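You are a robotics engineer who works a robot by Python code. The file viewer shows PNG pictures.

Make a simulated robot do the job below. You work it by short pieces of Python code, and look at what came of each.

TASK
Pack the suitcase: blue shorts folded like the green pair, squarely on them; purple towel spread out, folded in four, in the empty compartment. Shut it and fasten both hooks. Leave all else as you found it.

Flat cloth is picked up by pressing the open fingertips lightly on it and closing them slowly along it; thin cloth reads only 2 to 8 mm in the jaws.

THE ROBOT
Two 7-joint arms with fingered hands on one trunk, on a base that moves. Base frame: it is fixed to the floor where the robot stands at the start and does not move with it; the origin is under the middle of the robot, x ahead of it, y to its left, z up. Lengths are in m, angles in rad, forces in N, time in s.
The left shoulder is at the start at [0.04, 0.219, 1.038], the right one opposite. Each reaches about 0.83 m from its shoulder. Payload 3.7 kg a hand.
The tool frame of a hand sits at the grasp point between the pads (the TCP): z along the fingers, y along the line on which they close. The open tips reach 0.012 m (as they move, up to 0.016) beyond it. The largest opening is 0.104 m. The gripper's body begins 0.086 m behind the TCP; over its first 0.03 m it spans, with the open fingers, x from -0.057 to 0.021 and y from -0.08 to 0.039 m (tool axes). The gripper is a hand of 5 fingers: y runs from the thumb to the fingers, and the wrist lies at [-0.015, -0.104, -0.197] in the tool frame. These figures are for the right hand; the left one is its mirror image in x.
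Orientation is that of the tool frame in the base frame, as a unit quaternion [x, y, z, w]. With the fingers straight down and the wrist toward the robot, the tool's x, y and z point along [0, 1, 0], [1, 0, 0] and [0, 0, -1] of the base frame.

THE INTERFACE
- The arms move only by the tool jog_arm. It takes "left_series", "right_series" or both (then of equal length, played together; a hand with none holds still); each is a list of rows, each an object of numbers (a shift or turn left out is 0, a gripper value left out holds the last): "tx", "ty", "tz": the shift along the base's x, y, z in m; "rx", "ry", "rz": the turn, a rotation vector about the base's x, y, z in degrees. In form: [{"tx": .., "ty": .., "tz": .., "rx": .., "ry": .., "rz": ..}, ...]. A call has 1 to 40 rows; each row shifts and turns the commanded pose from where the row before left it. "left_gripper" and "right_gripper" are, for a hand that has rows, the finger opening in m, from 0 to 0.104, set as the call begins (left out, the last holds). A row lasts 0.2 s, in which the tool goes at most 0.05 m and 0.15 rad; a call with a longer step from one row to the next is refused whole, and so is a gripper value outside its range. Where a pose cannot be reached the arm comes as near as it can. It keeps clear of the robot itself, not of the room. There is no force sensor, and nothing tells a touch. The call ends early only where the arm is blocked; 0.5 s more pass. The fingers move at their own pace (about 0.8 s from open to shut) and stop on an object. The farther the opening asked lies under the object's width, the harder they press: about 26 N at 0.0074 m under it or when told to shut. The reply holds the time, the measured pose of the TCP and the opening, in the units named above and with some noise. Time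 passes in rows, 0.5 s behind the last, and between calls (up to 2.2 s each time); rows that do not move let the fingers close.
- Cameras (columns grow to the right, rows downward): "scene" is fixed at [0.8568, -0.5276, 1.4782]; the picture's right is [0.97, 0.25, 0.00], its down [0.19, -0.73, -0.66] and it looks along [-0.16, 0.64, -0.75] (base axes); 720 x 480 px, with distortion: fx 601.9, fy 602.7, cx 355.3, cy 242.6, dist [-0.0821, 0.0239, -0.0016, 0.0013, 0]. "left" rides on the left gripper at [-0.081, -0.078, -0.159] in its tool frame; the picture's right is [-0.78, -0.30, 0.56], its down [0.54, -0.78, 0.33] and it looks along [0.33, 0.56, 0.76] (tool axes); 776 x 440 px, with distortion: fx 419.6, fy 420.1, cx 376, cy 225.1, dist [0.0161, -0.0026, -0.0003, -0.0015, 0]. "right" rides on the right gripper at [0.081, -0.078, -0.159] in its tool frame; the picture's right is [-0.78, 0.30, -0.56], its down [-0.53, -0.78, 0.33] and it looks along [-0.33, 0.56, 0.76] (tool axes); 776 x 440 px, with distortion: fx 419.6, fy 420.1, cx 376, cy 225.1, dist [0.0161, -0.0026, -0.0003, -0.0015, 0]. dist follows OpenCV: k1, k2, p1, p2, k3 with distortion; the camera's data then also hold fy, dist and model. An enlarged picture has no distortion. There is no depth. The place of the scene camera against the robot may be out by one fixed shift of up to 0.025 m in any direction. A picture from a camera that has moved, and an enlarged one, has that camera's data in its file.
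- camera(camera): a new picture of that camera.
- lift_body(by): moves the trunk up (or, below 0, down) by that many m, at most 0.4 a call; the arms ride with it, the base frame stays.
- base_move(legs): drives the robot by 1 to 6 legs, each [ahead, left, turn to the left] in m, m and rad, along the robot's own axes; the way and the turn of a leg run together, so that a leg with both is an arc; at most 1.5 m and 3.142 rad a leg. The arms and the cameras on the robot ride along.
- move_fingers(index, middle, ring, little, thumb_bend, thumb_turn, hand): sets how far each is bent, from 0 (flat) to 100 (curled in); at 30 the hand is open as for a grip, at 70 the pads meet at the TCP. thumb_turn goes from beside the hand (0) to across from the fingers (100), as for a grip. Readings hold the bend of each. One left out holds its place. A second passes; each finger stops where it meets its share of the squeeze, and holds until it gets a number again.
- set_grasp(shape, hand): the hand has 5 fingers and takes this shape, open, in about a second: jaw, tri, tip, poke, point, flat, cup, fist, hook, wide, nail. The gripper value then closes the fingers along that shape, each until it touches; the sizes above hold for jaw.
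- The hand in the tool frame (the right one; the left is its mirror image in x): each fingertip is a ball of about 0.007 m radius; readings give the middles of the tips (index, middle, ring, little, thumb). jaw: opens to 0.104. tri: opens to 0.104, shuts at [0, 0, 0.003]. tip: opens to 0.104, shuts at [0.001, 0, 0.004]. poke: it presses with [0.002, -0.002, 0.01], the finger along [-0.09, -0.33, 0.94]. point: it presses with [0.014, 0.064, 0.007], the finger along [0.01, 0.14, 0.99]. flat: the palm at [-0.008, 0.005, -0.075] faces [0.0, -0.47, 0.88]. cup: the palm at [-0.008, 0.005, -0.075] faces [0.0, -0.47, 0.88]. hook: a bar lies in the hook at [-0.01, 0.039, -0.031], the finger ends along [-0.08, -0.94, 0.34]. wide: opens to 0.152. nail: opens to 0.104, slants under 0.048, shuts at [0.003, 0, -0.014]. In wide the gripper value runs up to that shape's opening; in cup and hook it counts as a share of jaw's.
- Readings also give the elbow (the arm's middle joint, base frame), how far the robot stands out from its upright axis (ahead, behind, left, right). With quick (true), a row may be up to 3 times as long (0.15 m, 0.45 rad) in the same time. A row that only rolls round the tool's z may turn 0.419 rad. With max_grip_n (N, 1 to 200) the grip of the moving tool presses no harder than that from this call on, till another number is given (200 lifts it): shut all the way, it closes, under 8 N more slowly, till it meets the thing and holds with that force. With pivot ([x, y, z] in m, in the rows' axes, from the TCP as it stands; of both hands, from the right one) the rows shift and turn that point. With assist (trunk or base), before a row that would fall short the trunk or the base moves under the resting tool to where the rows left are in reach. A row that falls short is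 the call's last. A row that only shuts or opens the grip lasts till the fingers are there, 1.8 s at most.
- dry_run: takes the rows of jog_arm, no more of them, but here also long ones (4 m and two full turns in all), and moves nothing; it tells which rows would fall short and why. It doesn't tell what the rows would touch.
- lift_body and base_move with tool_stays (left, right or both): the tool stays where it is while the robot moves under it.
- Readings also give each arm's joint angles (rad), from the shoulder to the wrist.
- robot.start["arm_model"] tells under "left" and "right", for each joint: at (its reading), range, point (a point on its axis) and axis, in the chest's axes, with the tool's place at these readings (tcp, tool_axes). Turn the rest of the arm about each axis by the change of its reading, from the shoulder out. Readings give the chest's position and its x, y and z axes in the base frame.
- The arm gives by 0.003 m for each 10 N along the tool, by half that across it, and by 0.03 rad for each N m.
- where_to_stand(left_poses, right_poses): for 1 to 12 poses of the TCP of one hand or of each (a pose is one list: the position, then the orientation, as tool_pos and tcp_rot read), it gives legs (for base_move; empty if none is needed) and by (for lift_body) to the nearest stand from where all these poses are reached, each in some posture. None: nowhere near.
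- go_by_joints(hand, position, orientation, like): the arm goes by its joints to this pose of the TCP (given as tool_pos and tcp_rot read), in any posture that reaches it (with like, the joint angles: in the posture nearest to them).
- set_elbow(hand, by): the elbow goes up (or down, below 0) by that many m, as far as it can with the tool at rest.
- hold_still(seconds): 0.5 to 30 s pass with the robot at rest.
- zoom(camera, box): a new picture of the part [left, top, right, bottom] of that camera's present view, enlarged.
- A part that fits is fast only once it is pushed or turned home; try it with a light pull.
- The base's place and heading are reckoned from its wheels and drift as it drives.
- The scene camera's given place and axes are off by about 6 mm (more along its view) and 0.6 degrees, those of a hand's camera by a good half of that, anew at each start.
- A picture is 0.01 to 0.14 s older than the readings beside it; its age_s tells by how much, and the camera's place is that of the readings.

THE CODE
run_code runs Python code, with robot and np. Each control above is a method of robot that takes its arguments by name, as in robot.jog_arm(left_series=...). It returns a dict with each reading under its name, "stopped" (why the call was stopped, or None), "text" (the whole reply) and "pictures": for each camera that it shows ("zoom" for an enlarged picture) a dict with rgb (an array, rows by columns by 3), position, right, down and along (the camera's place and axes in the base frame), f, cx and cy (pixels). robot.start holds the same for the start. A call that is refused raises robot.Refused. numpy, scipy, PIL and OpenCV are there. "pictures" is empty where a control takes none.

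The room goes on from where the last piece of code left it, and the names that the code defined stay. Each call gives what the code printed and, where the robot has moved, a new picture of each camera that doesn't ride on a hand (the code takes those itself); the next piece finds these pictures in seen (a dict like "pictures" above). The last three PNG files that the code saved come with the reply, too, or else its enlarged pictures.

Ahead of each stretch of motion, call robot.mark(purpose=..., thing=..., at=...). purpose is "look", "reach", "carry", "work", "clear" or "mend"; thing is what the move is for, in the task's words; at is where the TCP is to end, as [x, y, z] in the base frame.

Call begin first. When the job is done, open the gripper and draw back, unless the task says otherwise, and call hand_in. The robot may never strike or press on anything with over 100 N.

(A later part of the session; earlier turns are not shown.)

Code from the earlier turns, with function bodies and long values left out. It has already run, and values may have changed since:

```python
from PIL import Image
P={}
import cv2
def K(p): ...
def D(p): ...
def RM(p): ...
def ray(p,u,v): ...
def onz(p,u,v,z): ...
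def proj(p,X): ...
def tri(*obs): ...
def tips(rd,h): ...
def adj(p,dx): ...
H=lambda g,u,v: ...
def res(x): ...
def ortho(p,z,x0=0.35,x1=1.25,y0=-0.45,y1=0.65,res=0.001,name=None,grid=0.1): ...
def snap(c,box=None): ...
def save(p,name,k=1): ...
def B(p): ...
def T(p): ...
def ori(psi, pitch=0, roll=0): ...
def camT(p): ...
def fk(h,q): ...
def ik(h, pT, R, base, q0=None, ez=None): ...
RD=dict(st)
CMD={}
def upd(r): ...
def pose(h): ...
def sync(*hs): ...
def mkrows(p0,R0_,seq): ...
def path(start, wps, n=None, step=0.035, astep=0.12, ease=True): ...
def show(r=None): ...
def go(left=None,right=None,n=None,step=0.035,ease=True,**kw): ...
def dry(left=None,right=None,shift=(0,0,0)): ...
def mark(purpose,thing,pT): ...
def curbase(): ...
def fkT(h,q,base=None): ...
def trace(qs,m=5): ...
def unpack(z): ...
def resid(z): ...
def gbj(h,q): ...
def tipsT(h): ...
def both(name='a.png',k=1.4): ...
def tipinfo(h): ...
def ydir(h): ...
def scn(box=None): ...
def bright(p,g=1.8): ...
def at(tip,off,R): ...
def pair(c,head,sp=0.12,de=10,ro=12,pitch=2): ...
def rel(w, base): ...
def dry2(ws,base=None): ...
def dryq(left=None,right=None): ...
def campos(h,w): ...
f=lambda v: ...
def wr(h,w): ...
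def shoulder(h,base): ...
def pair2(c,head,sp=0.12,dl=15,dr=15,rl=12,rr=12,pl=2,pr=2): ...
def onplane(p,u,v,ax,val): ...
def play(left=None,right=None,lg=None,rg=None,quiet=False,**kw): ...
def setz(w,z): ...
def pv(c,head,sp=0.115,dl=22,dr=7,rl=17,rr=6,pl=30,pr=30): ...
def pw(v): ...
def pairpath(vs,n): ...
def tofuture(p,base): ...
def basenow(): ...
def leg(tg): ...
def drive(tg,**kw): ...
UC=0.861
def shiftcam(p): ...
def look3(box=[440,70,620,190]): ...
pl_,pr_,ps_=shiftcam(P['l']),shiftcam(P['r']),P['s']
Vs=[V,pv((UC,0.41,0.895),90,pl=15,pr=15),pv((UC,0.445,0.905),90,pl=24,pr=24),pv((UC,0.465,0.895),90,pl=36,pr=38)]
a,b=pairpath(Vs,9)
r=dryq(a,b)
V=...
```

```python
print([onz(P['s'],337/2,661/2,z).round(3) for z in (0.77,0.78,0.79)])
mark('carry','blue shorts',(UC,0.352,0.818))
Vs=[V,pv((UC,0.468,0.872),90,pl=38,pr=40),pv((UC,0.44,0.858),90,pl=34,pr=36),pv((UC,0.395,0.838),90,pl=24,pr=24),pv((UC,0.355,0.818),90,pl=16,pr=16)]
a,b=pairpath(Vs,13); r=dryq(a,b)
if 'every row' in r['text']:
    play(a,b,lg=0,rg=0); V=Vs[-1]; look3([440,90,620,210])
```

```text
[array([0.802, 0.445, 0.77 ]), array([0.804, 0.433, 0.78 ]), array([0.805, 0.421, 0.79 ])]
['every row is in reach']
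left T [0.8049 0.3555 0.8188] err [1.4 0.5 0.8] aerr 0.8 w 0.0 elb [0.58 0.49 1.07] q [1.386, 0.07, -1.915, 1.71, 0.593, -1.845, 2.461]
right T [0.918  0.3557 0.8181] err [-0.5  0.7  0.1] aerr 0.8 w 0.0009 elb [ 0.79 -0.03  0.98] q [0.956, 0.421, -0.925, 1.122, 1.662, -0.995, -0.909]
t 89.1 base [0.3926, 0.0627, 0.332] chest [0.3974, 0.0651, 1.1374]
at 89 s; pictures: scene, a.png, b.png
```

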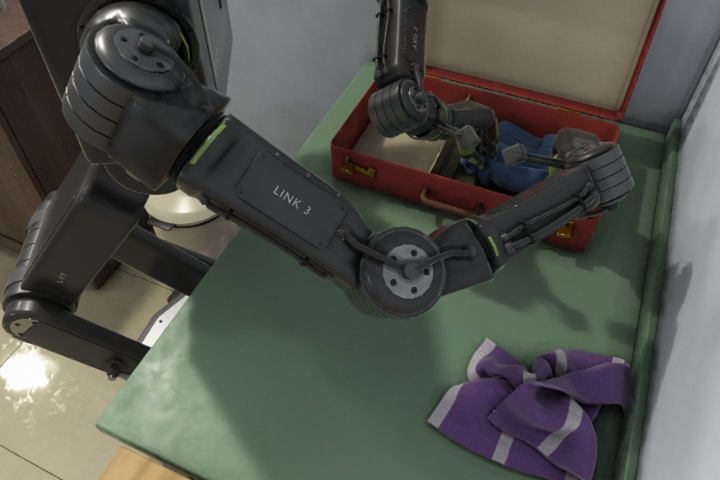

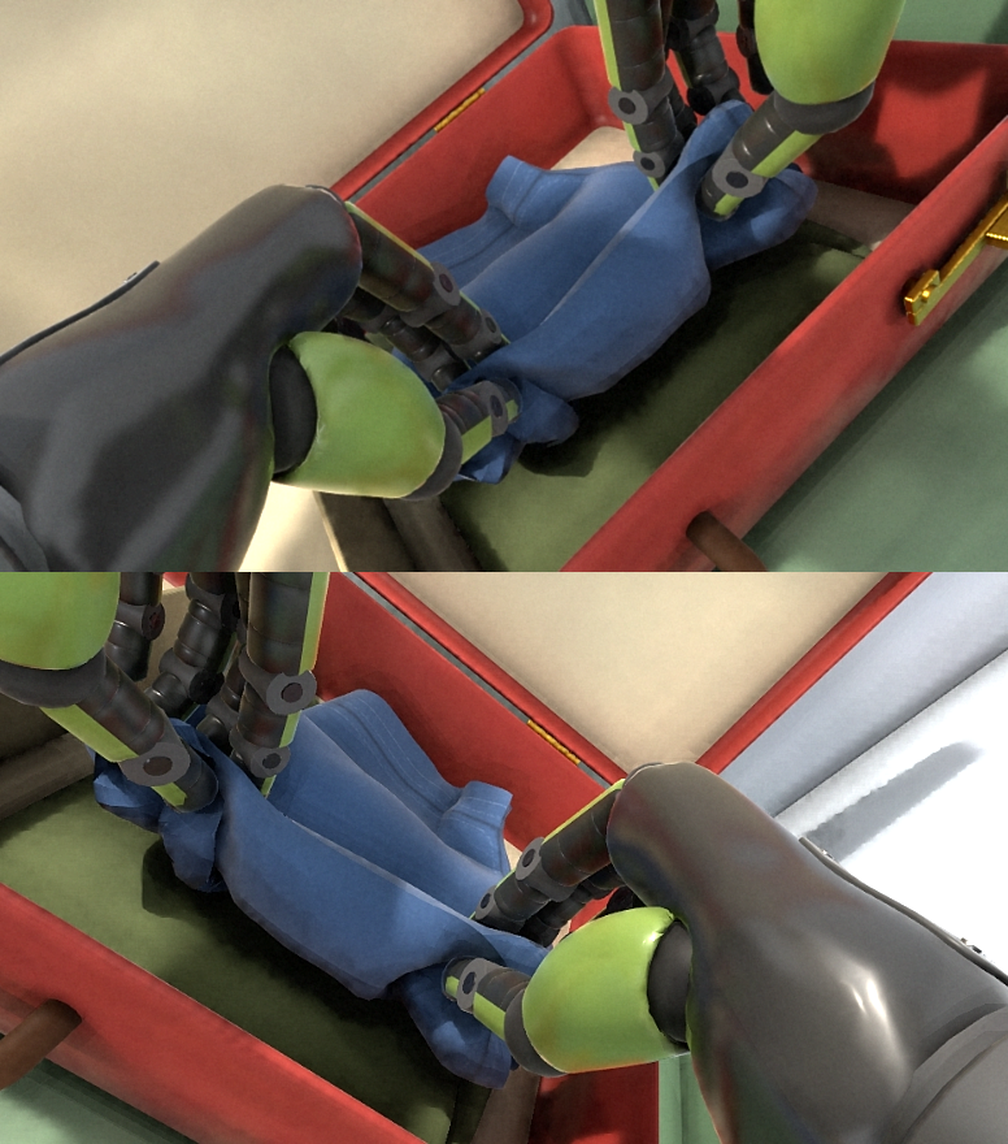

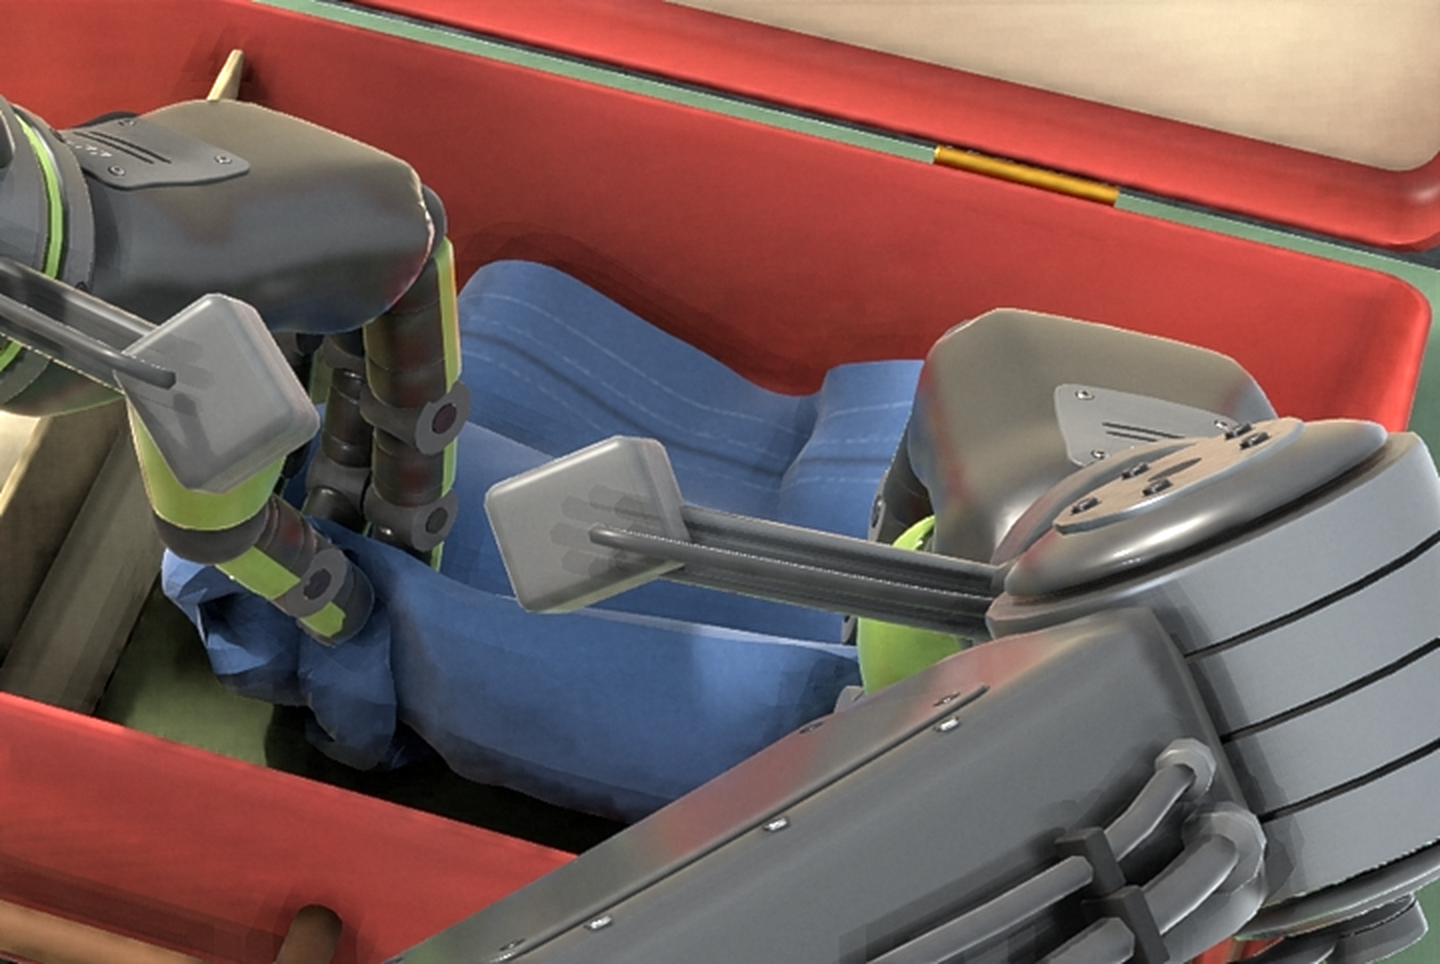

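```python
pl_,pr_,ps_=shiftcam(P['l']),shiftcam(P['r']),P['s']
print('band corner',tri((pl_,507/1.3,155/1.3),(pr_,470/1.3,(782-572)/1.3)),tri((pl_,507/1.3,155/1.3),(pr_,470/1.3,(782-572)/1.3),(ps_,830/2,368/2)))
print('hump',tri((pr_,358/1.3,(689-572)/1.3),(ps_,525/2,260/2)))
print('hinge',tri((pl_,437/1.3,129/1.3),(pr_,530/1.3,(722-572)/1.3),(ps_,937/2,156/2)))
for z in (0.775,0.785,0.795,0.805): print(z,onz(ps_,830/2,368/2,z).round(3),onz(pl_,507/1.3,155/1.3,z).round(3),onz(pr_,470/1.3,(782-572)/1.3,z).round(3))
```

```text
band corner (array([0.8912, 0.4198, 0.8437]), [0.0062, 0.0062]) (array([0.8963, 0.4437, 0.833 ]), [0.0041, 0.01, 0.0061])
hump (array([0.8167, 0.5304, 0.7779]), [0.0068, 0.0068])
hinge (array([0.9056, 0.5576, 0.8177]), [0.0019, 0.0035, 0.0027])
0.775 [0.895 0.532 0.775] [0.937 0.551 0.775] [0.899 0.52  0.775]
0.785 [0.896 0.518 0.785] [0.93  0.534 0.785] [0.898 0.504 0.785]
0.795 [0.896 0.505 0.795] [0.924 0.516 0.795] [0.897 0.487 0.795]
0.805 [0.896 0.491 0.805] [0.918 0.499 0.805] [0.895 0.471 0.805]
at 89 s; pictures: none, as the robot has not moved
```

```python
mark('clear','blue shorts',(UC,0.34,0.93))
Vs=[V,pv((UC,0.358,0.824),90,pl=20,pr=20)]
a,b=pairpath(Vs,3); play(a,b,lg=0.04,rg=0.04,quiet=True); V=Vs[-1]
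print(RD['left_grip_width'],RD['right_grip_width'])
Vs=[V,pv((UC,0.352,0.86),90,sp=0.12,pl=16,pr=16),pv((UC,0.335,0.915),90,sp=0.14,pl=8,pr=8)]
a,b=pairpath(Vs,6); r=dryq(a,b); play(a,b,lg=0.04,rg=0.04); V=Vs[-1]; look3([440,90,620,210])
```

```text
0.0389 0.041
['every row is in reach']
left T [0.7917 0.3348 0.9155] err [ 0.7 -0.2  0.5] aerr 0.5 w 0.0396 elb [0.58 0.51 1.13] q [1.573, 0.14, -1.724, 1.901, 0.843, -1.895, 2.459]
right T [0.9314 0.335  0.9157] err [0.4 0.  0.7] aerr 0.6 w 0.0411 elb [ 0.82 -0.03  1.04] q [1.196, 0.473, -0.986, 1.192, 1.641, -1.206, -0.656]
t 92.0 base [0.3926, 0.0627, 0.332] chest [0.3975, 0.0653, 1.1343]
at 92 s; pictures: scene, a.png, b.png
```

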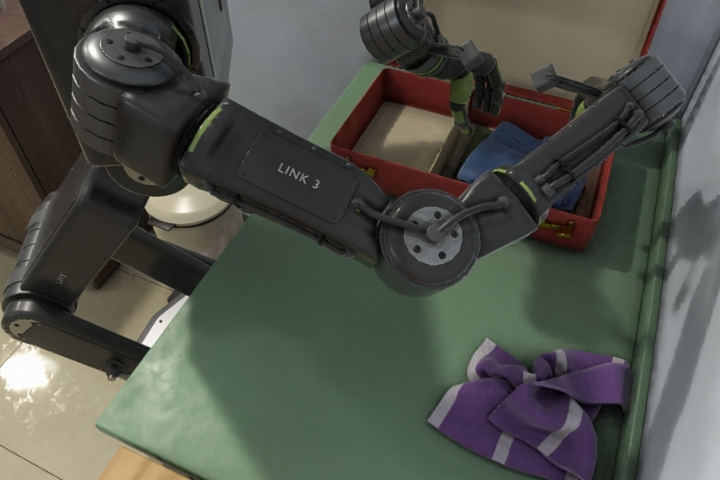

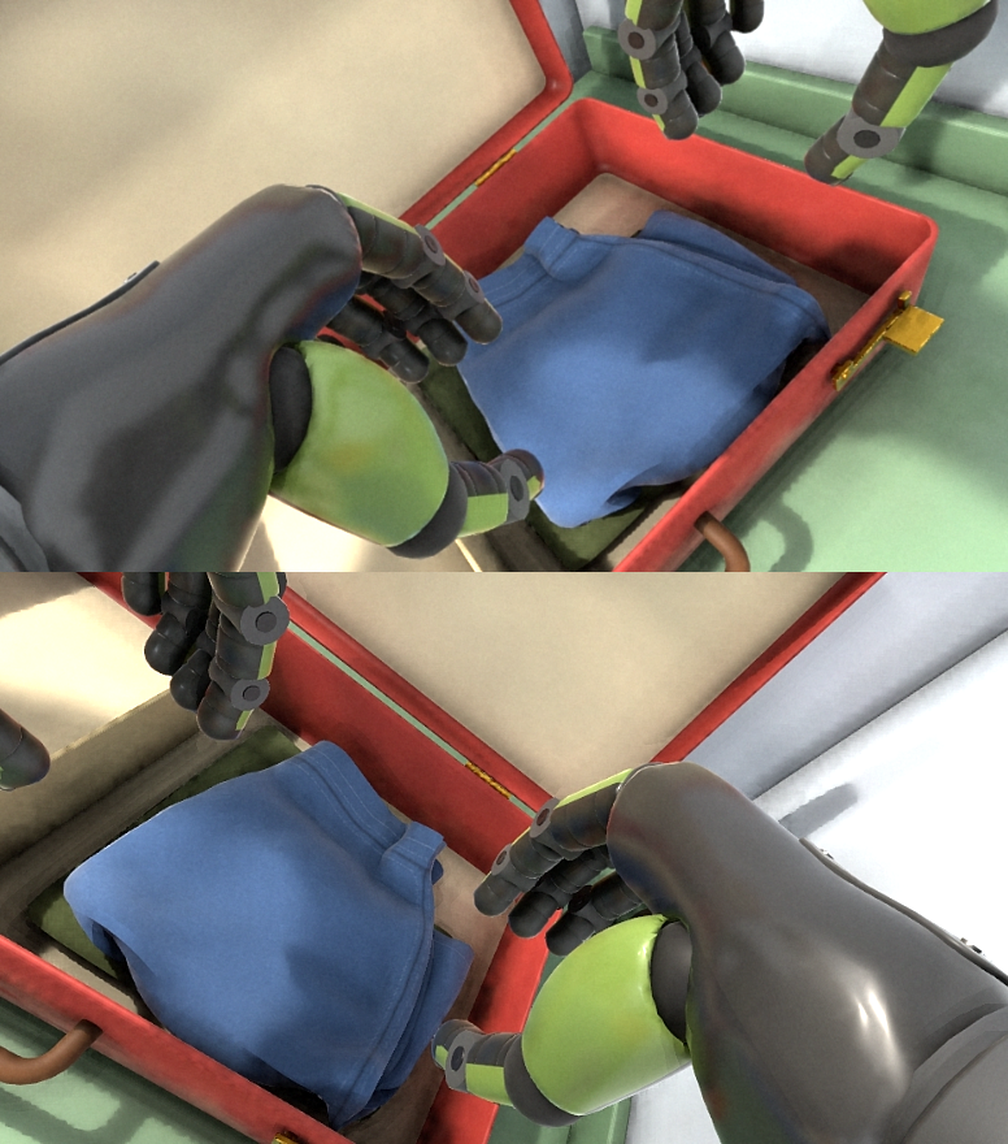

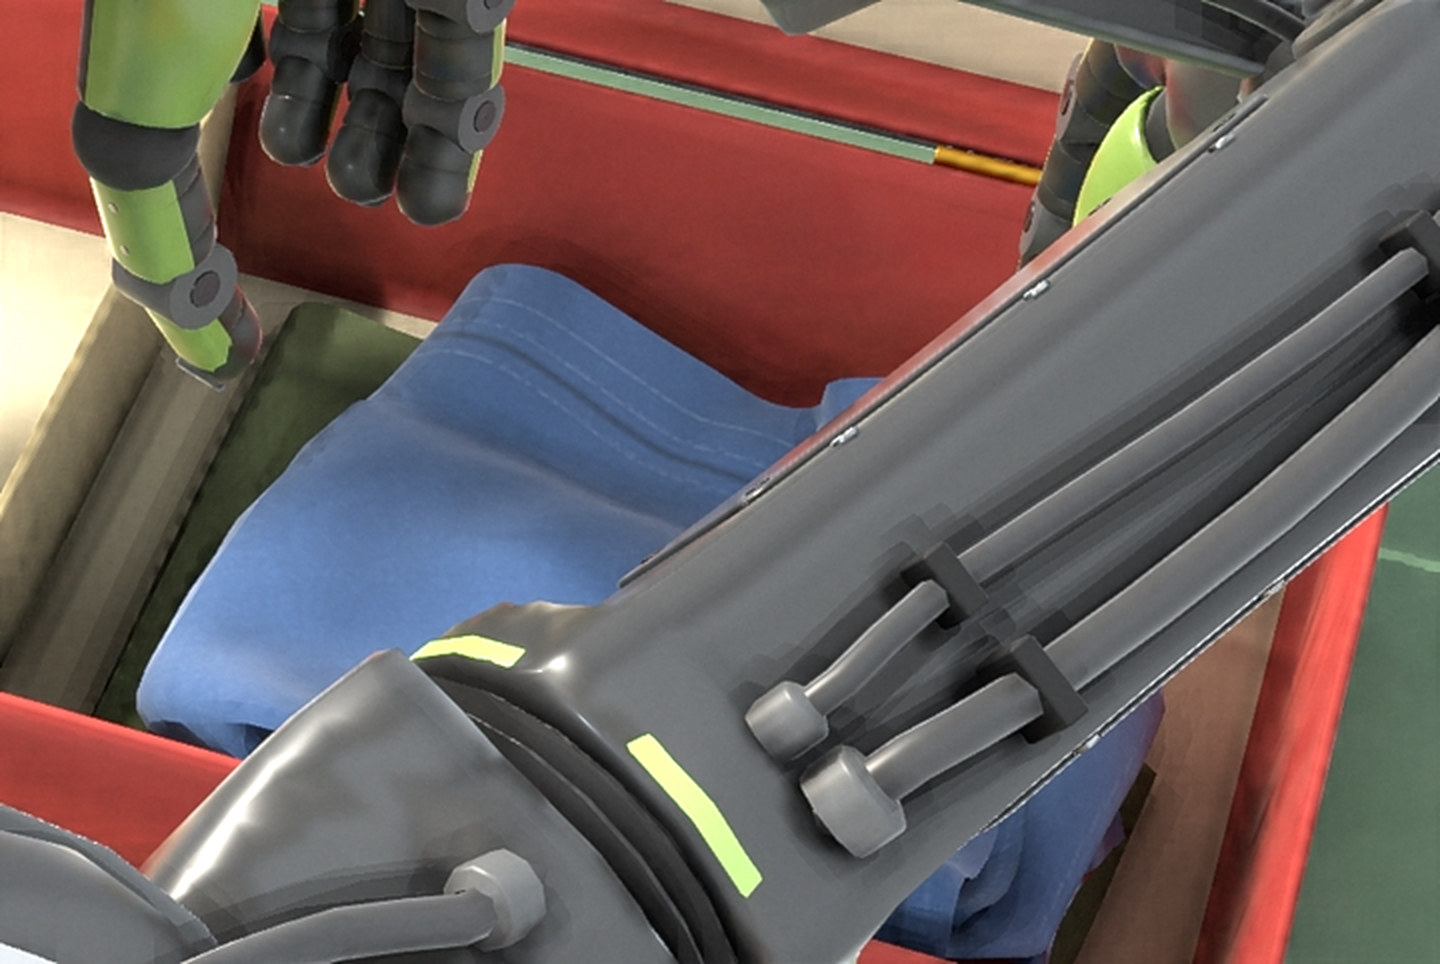

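```python
pl_,pr_,ps_=shiftcam(P['l']),shiftcam(P['r']),P['s']
print('crease near',tri((pl_,562/1.3,527/1.3),(pr_,66/1.3,(888-572)/1.3)))
print('crease far',tri((pl_,815/1.3,300/1.3),(pr_,338/1.3,(1125-572)/1.3)))
print('hem far',tri((pl_,655/1.3,212/1.3),(pr_,472/1.3,(948-572)/1.3)))
print('band far',tri((pl_,548/1.3,217/1.3),(pr_,443/1.3,(838-572)/1.3)))
print('green near',tri((pl_,588/1.3,566/1.3),(pr_,27/1.3,(912-572)/1.3)))
zl=shiftcam(camT(snap('left',[330,130,690,440]))); zr=shiftcam(camT(snap('right',[0,100,400,440])))
save(np.vstack([bright(zl,2.0),bright(zr,2.2)]),'a.png',1.6)
save(np.hstack([bright(ortho(pl_,0.785,0.72,1.03,0.28,0.57,0.0004,grid=0.05),1.8),bright(ortho(pr_,0.785,0.72,1.03,0.28,0.57,0.0004,grid=0.05),2)]),'o.png')
```

```text
crease near (array([0.7851, 0.3416, 0.7713]), [0.0015, 0.0015])
crease far (array([0.9444, 0.3036, 0.8293]), [0.0078, 0.0078])
hem far (array([0.9882, 0.4624, 0.7561]), [0.0018, 0.0018])
band far (array([0.9238, 0.4993, 0.7925]), [0.002, 0.002])
green near (array([0.7823, 0.3216, 0.769 ]), [0.001, 0.001])
at 92 s; pictures: a.png, o.png
```

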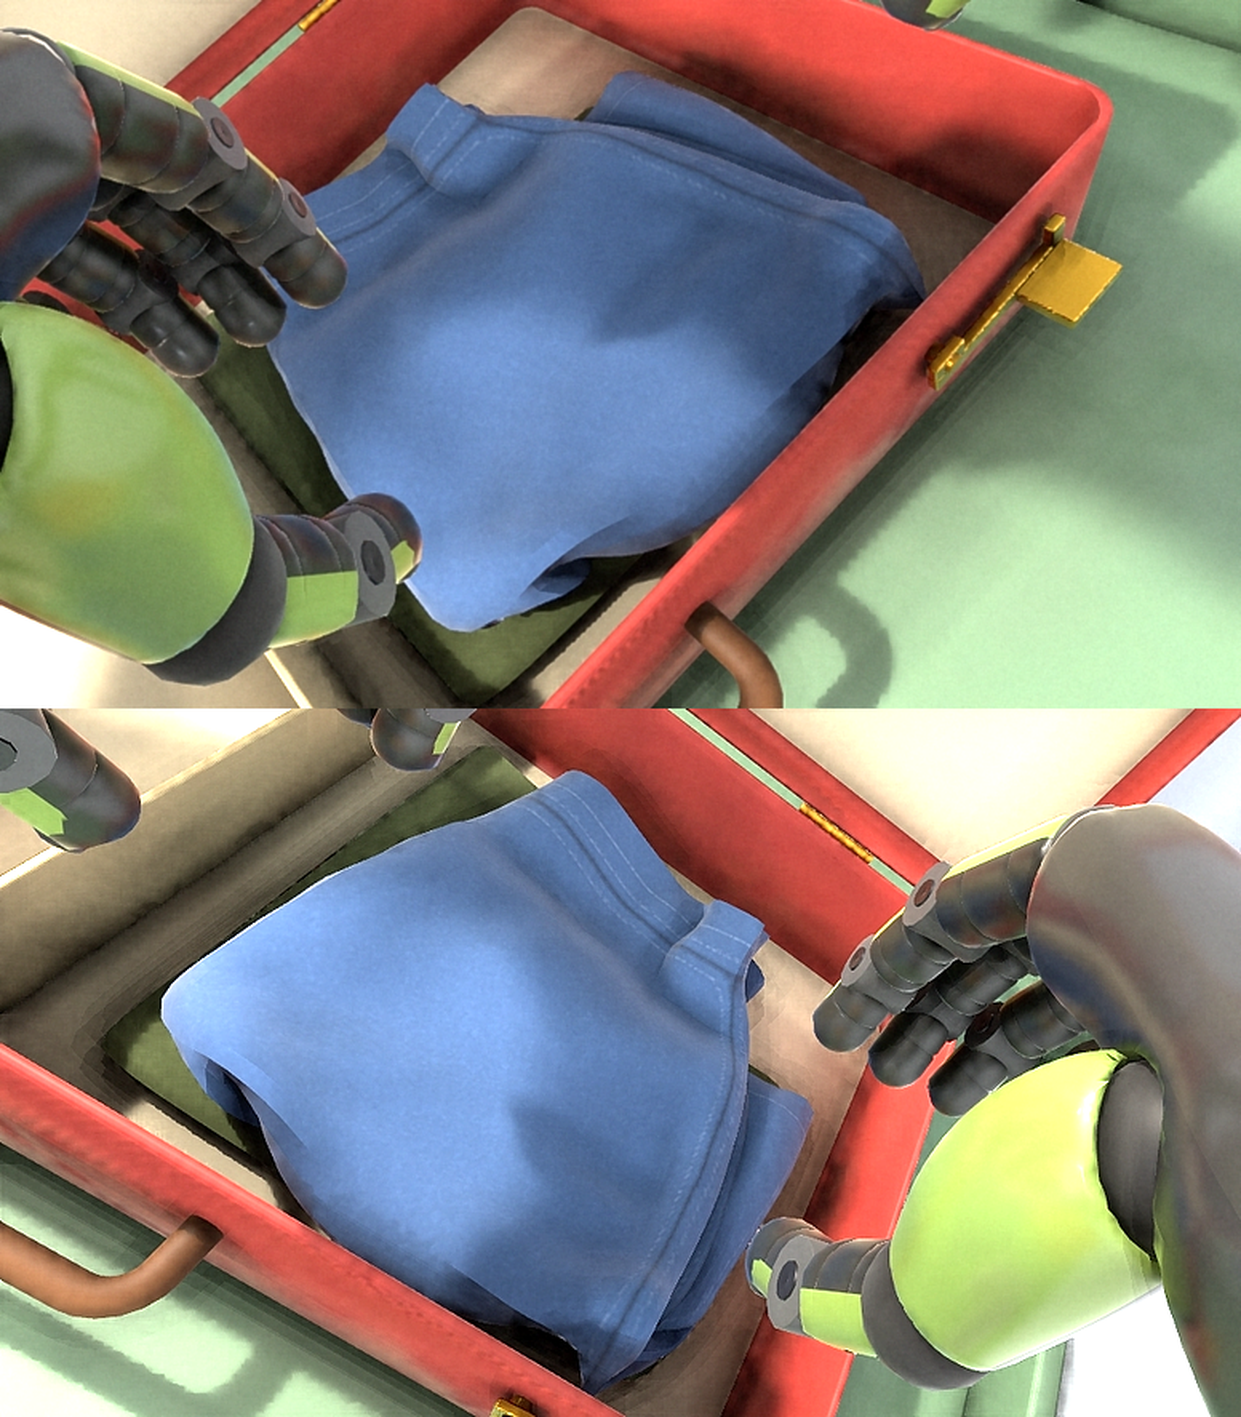

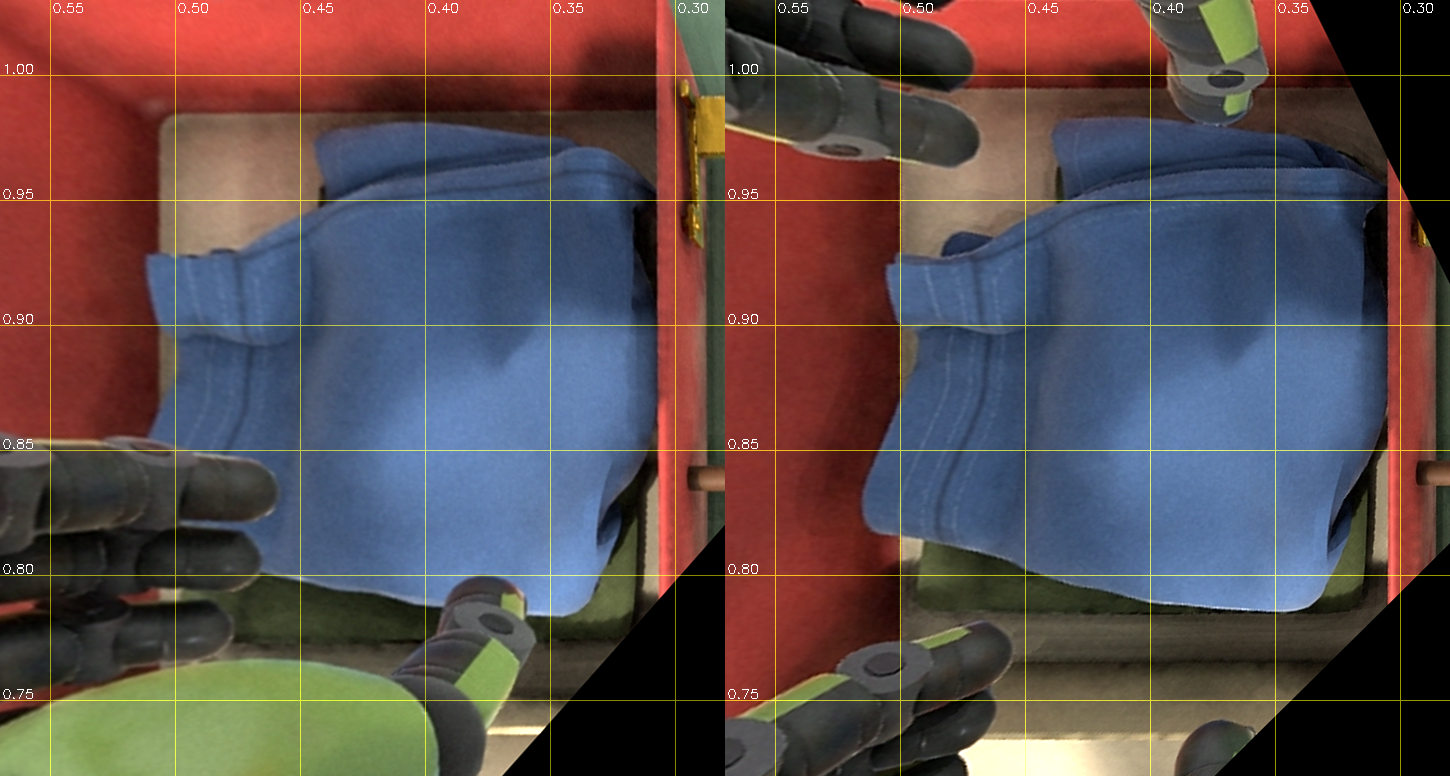

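```python
zt=scn([415,325,645,480]); P['zt']=zt; save(bright(zt,1.3),'a.png',2.2)
zt2=scn([420,335,560,440]); save(bright(zt2,1.5),'b.png',2)
im=Image.fromarray(bright(P['r2'],1.5)).crop((170,10,370,220)).resize((1200,1260),Image.LANCZOS); im.save('c.png')
```

```text
at 92 s; pictures: a.png, b.png, c.png
```

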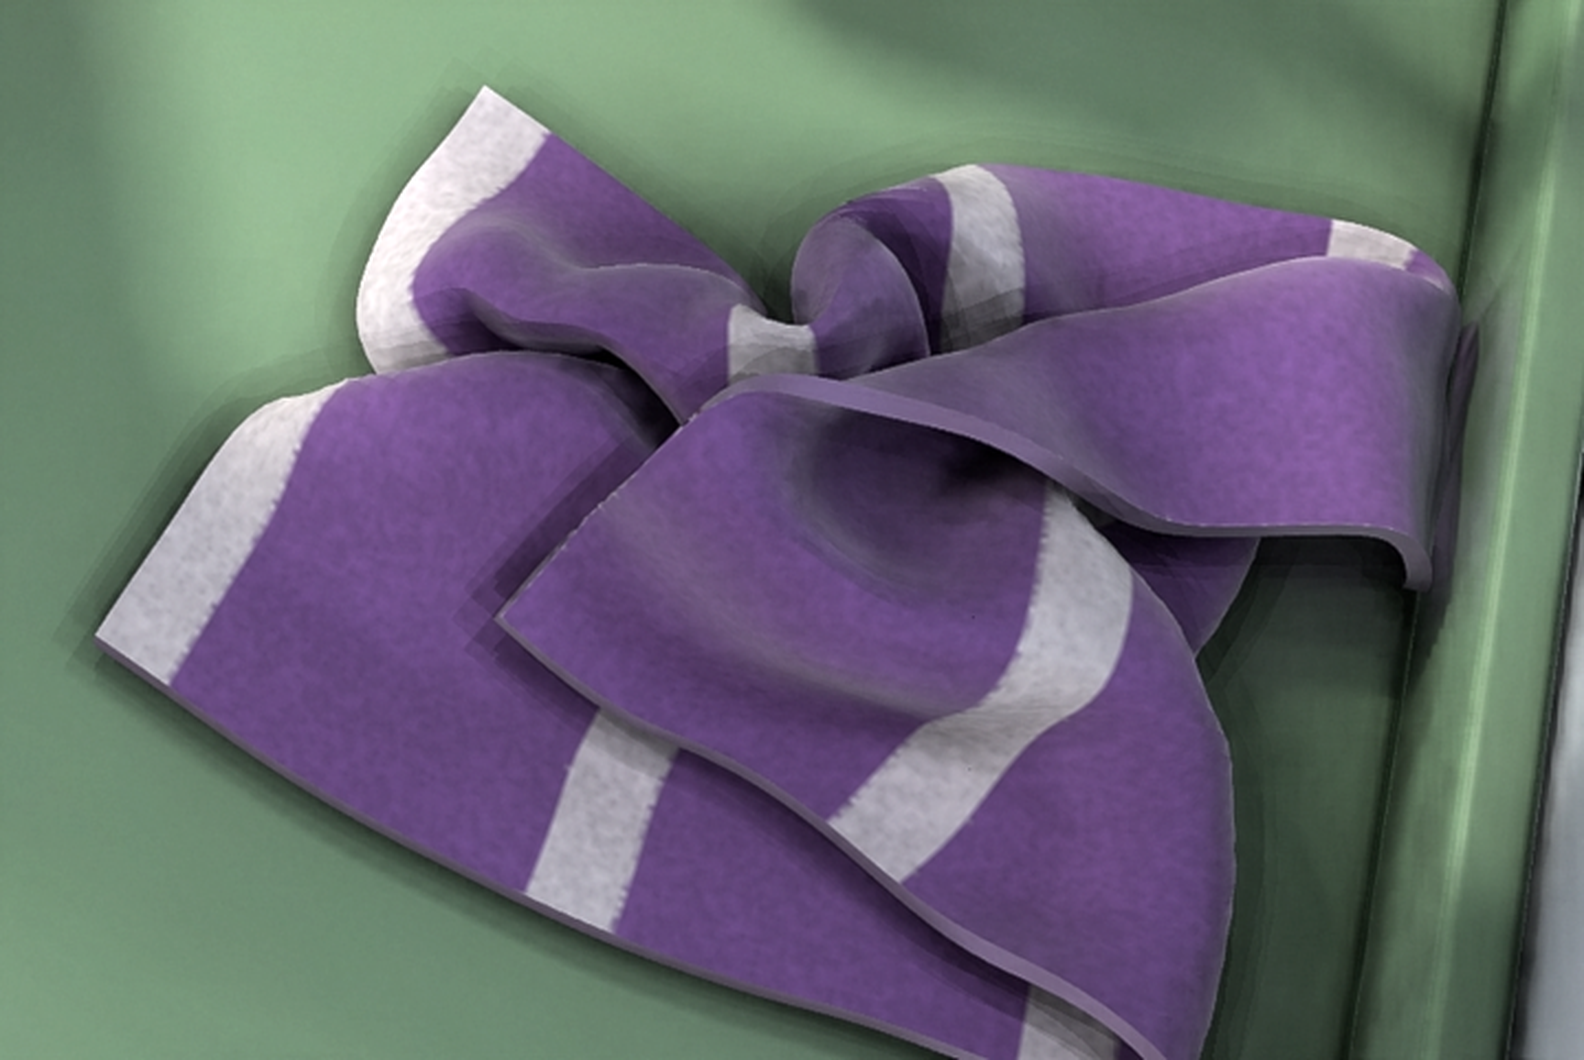

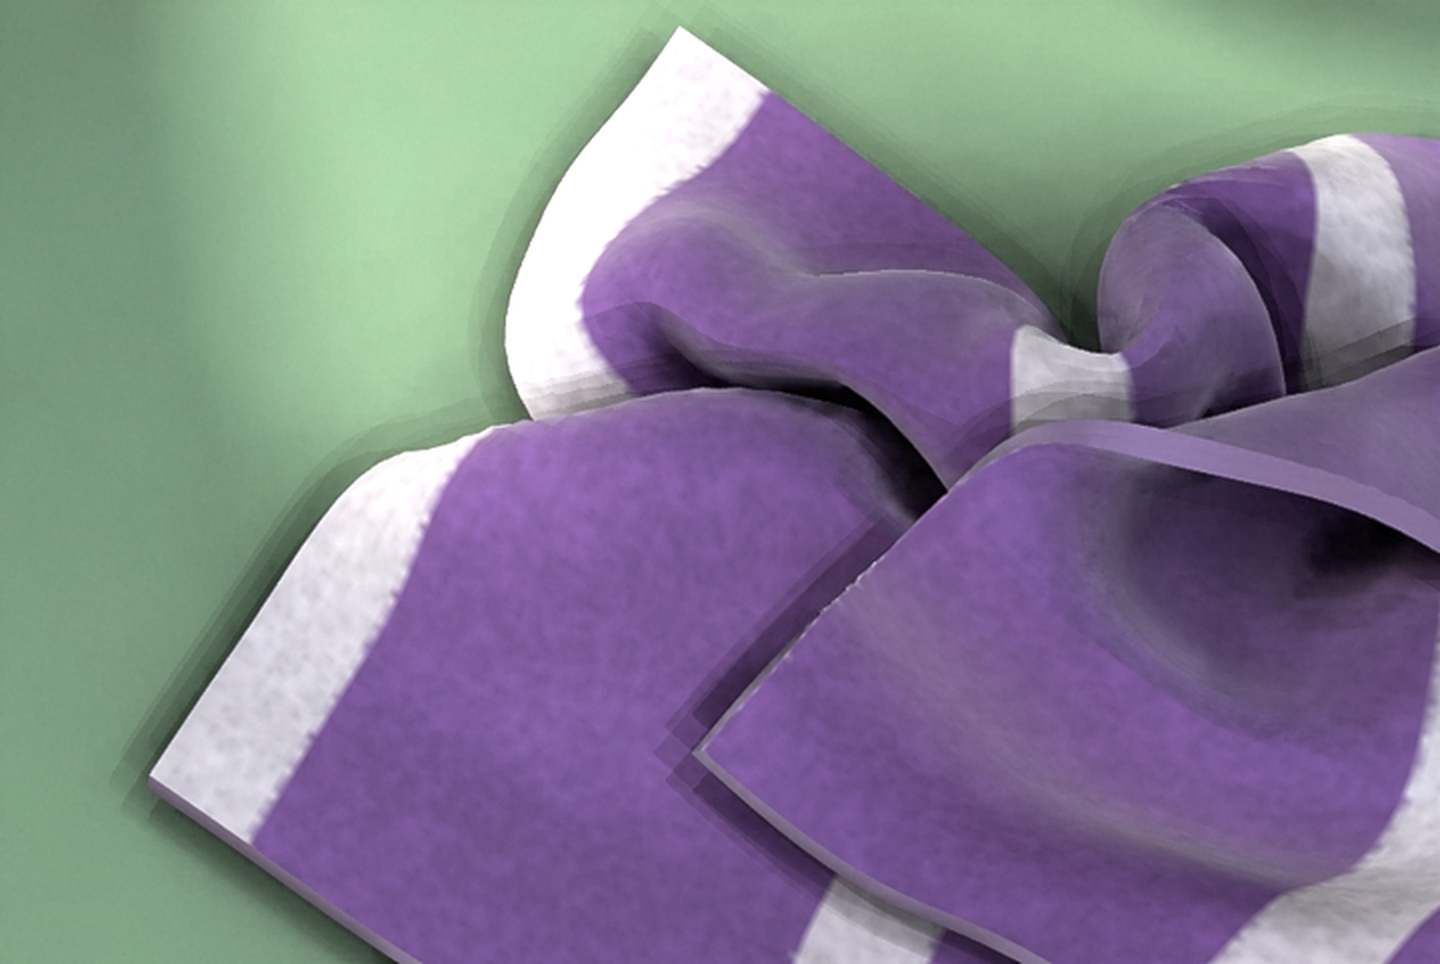

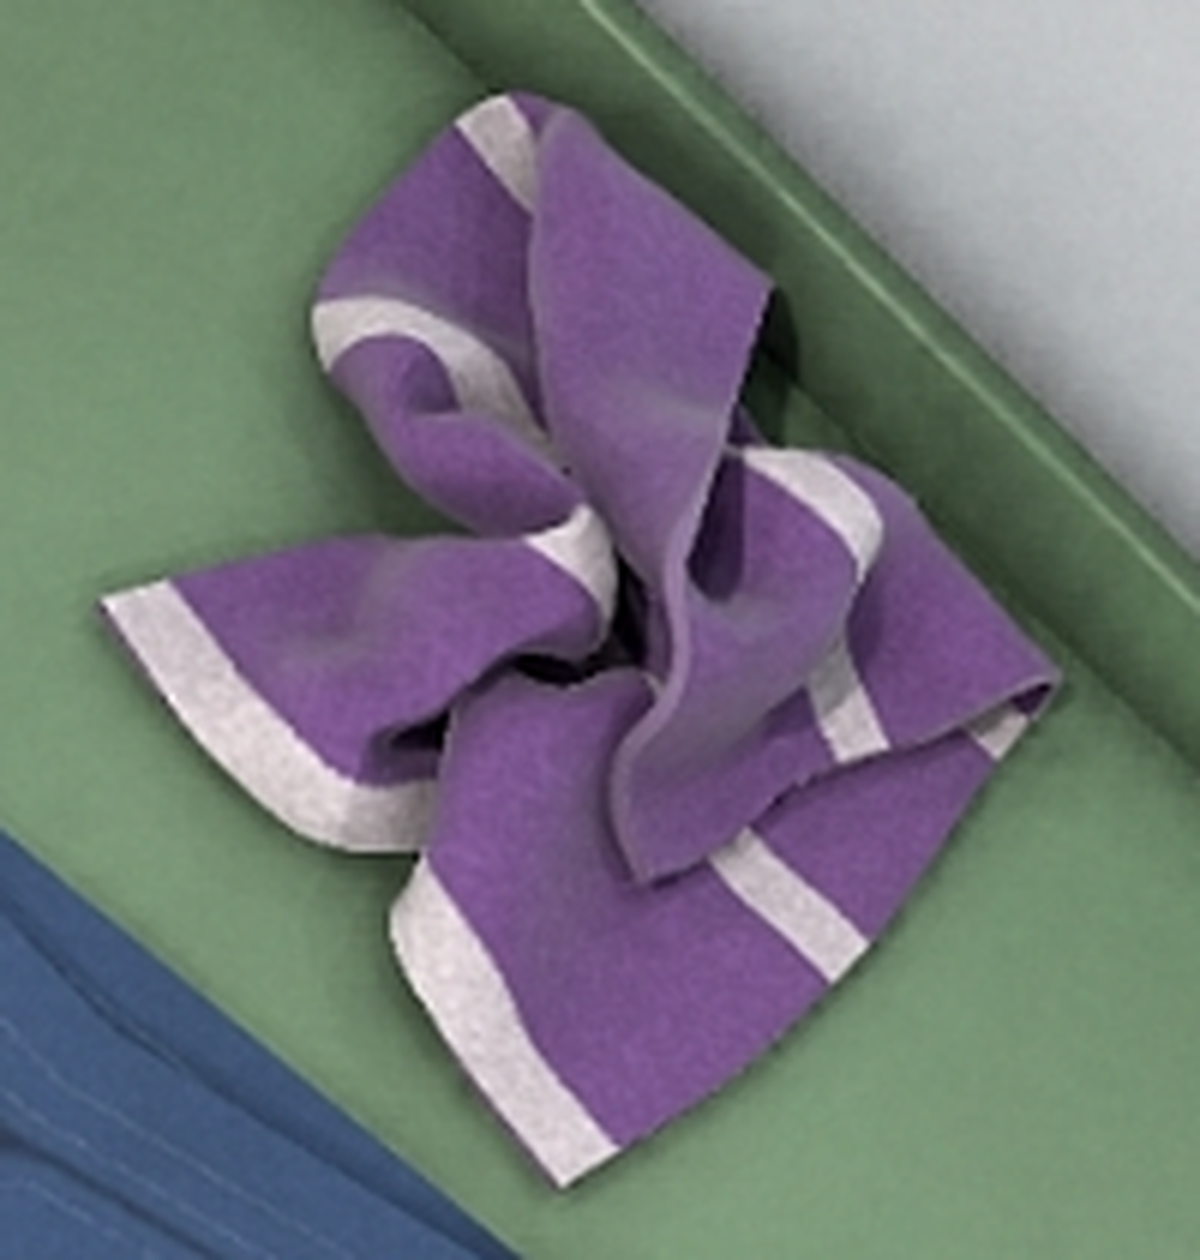

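```python
mark('reach','purple towel, white end corners',(0.88,0.0,0.82))
r=drive((0.265,0.035,0))
for h in('left','right'): CMD[h]=(pose(h)[0],CMD[h][1])
P['l']=camT(snap('left'));P['r']=camT(snap('right')); sc=scn()
im=sc['rgb'].copy()
for q in proj(sc,np.vstack([tipsT('left'),tipsT('right')])): cv2.circle(im,(int(round(q[0])),int(round(q[1]))),1,(255,0,0),-1)
save(im,'b.png',2); save(np.vstack([P['l']['rgb'],P['r']['rgb']]),'a.png',1.4)
```

```text
leg [-0.132 -0.059 -0.489]
base now [ 0.271  0.04  -0.397]
left T [0.7302 0.0233 0.9148] err [-5.  -6.1 -0.2] aerr 0.6 w 0.0396 elb [0.63 0.28 1.13] q [1.571, 0.138, -1.724, 1.901, 0.843, -1.895, 2.459]
right T [ 0.8534 -0.0437  0.9145] err [-4.9 -6.5 -0.5] aerr 0.4 w 0.0411 elb [ 0.58 -0.31  1.04] q [1.196, 0.471, -0.986, 1.187, 1.642, -1.21, -0.66]
t 94.4 base [0.2741, -0.0031, -0.164] chest [0.2739, -0.0053, 1.134]
at 94 s; pictures: scene, b.png, a.png
```

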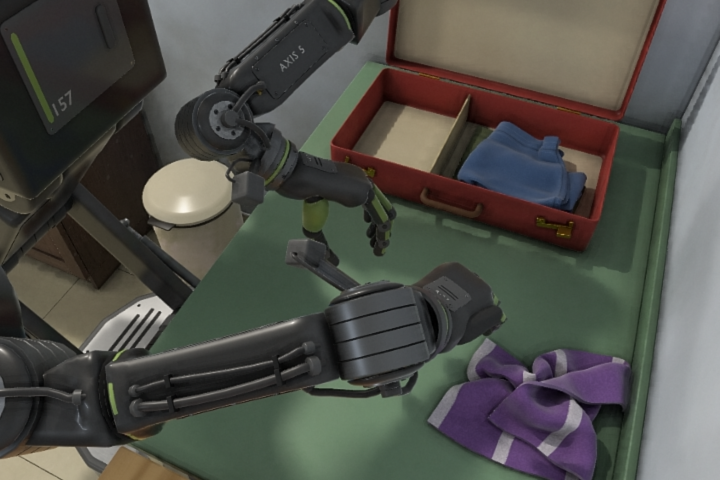

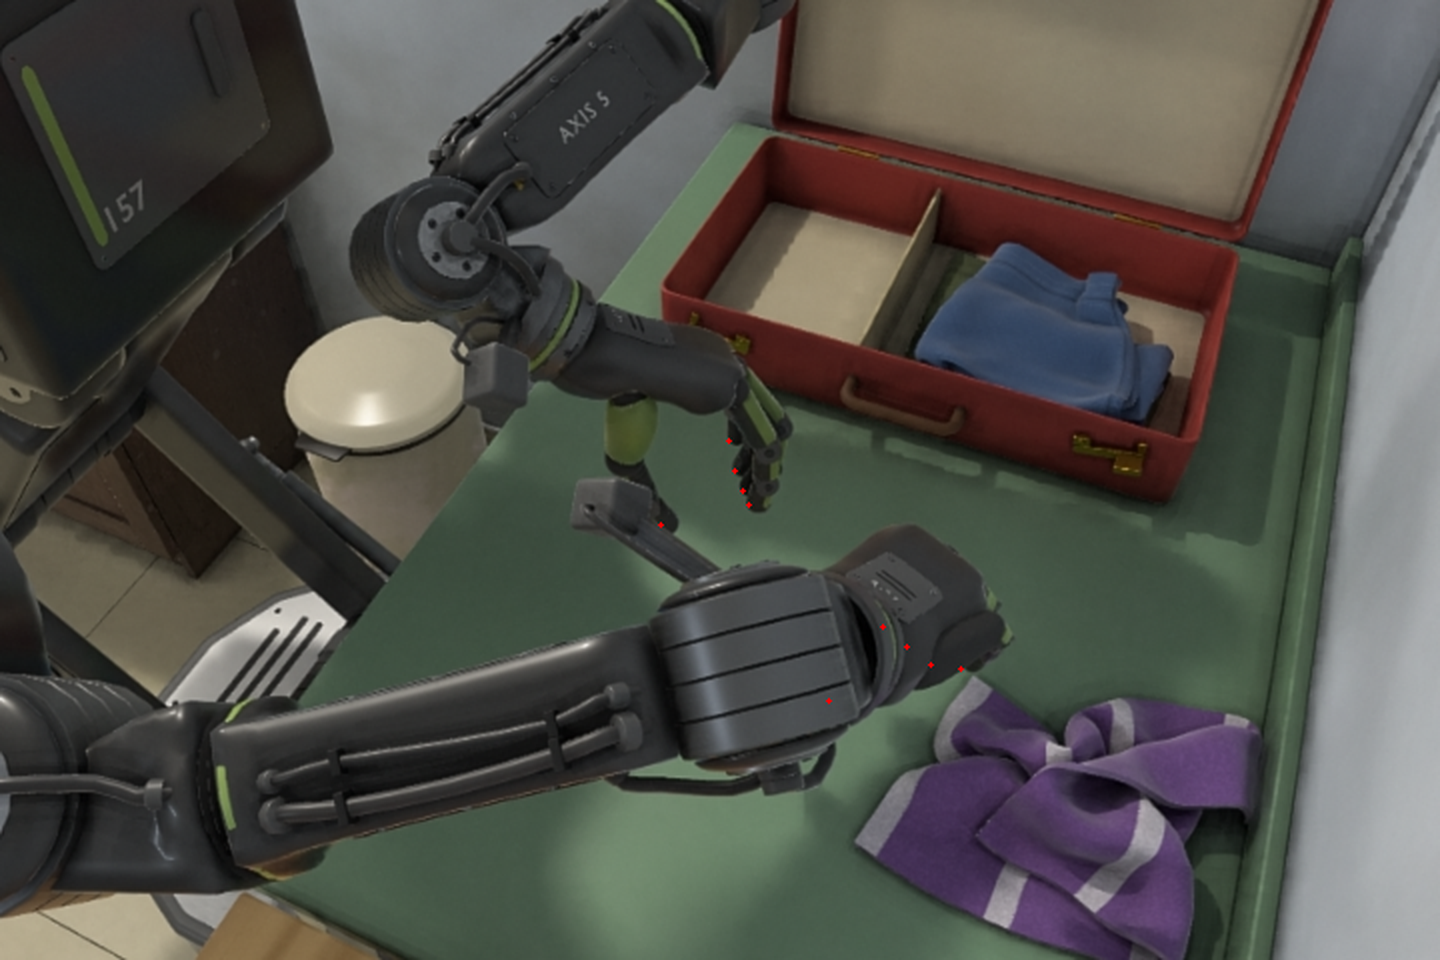

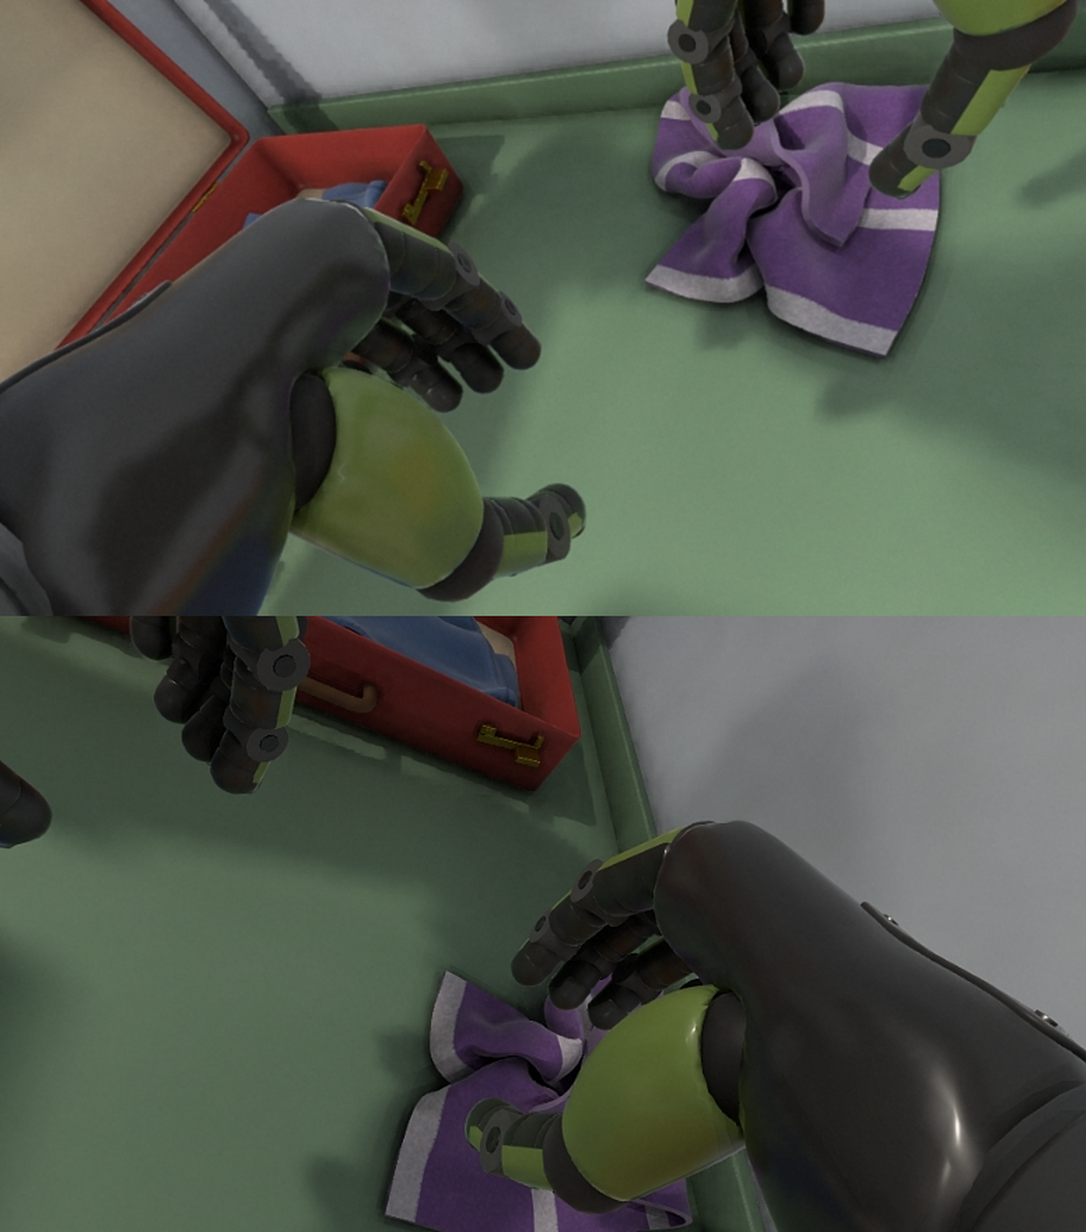

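```python
for nme,a,b in [('A',(886,355),(386,1215-616)),('B',(645,282),(446,970-616))]:
    print(nme,tri((P['l'],a[0]/1.4,a[1]/1.4),(P['r'],b[0]/1.4,b[1]/1.4)),onz(P['l'],a[0]/1.4,a[1]/1.4,0.752).round(3),onz(P['r'],b[0]/1.4,b[1]/1.4,0.752).round(3))
print('scene A',onz(zt,97/2.2,637/2.2,0.752).round(3),'B',onz(zt,485/2.2,86/2.2,0.752).round(3))
zs=scn([445,105,610,215]); save(bright(zs,1.7),'a.png',2)
save(np.hstack([ortho(P['l'],0.753,0.83,1.05,-0.12,0.13,0.0003,grid=0.02),ortho(zt,0.753,0.83,1.05,-0.12,0.13,0.0003,grid=0.02)]),'o.png')
```

```text
A (array([ 0.8719, -0.0706,  0.743 ]), [0.0014, 0.0014]) [ 0.867 -0.069  0.752] [ 0.868 -0.073  0.752]
B (array([0.9117, 0.0838, 0.738 ]), [0.0014, 0.0014]) [0.903 0.079 0.752] [0.904 0.074 0.752]
scene A [ 0.875 -0.067  0.752] B [0.911 0.083 0.752]
at 94 s; pictures: a.png, o.png
```

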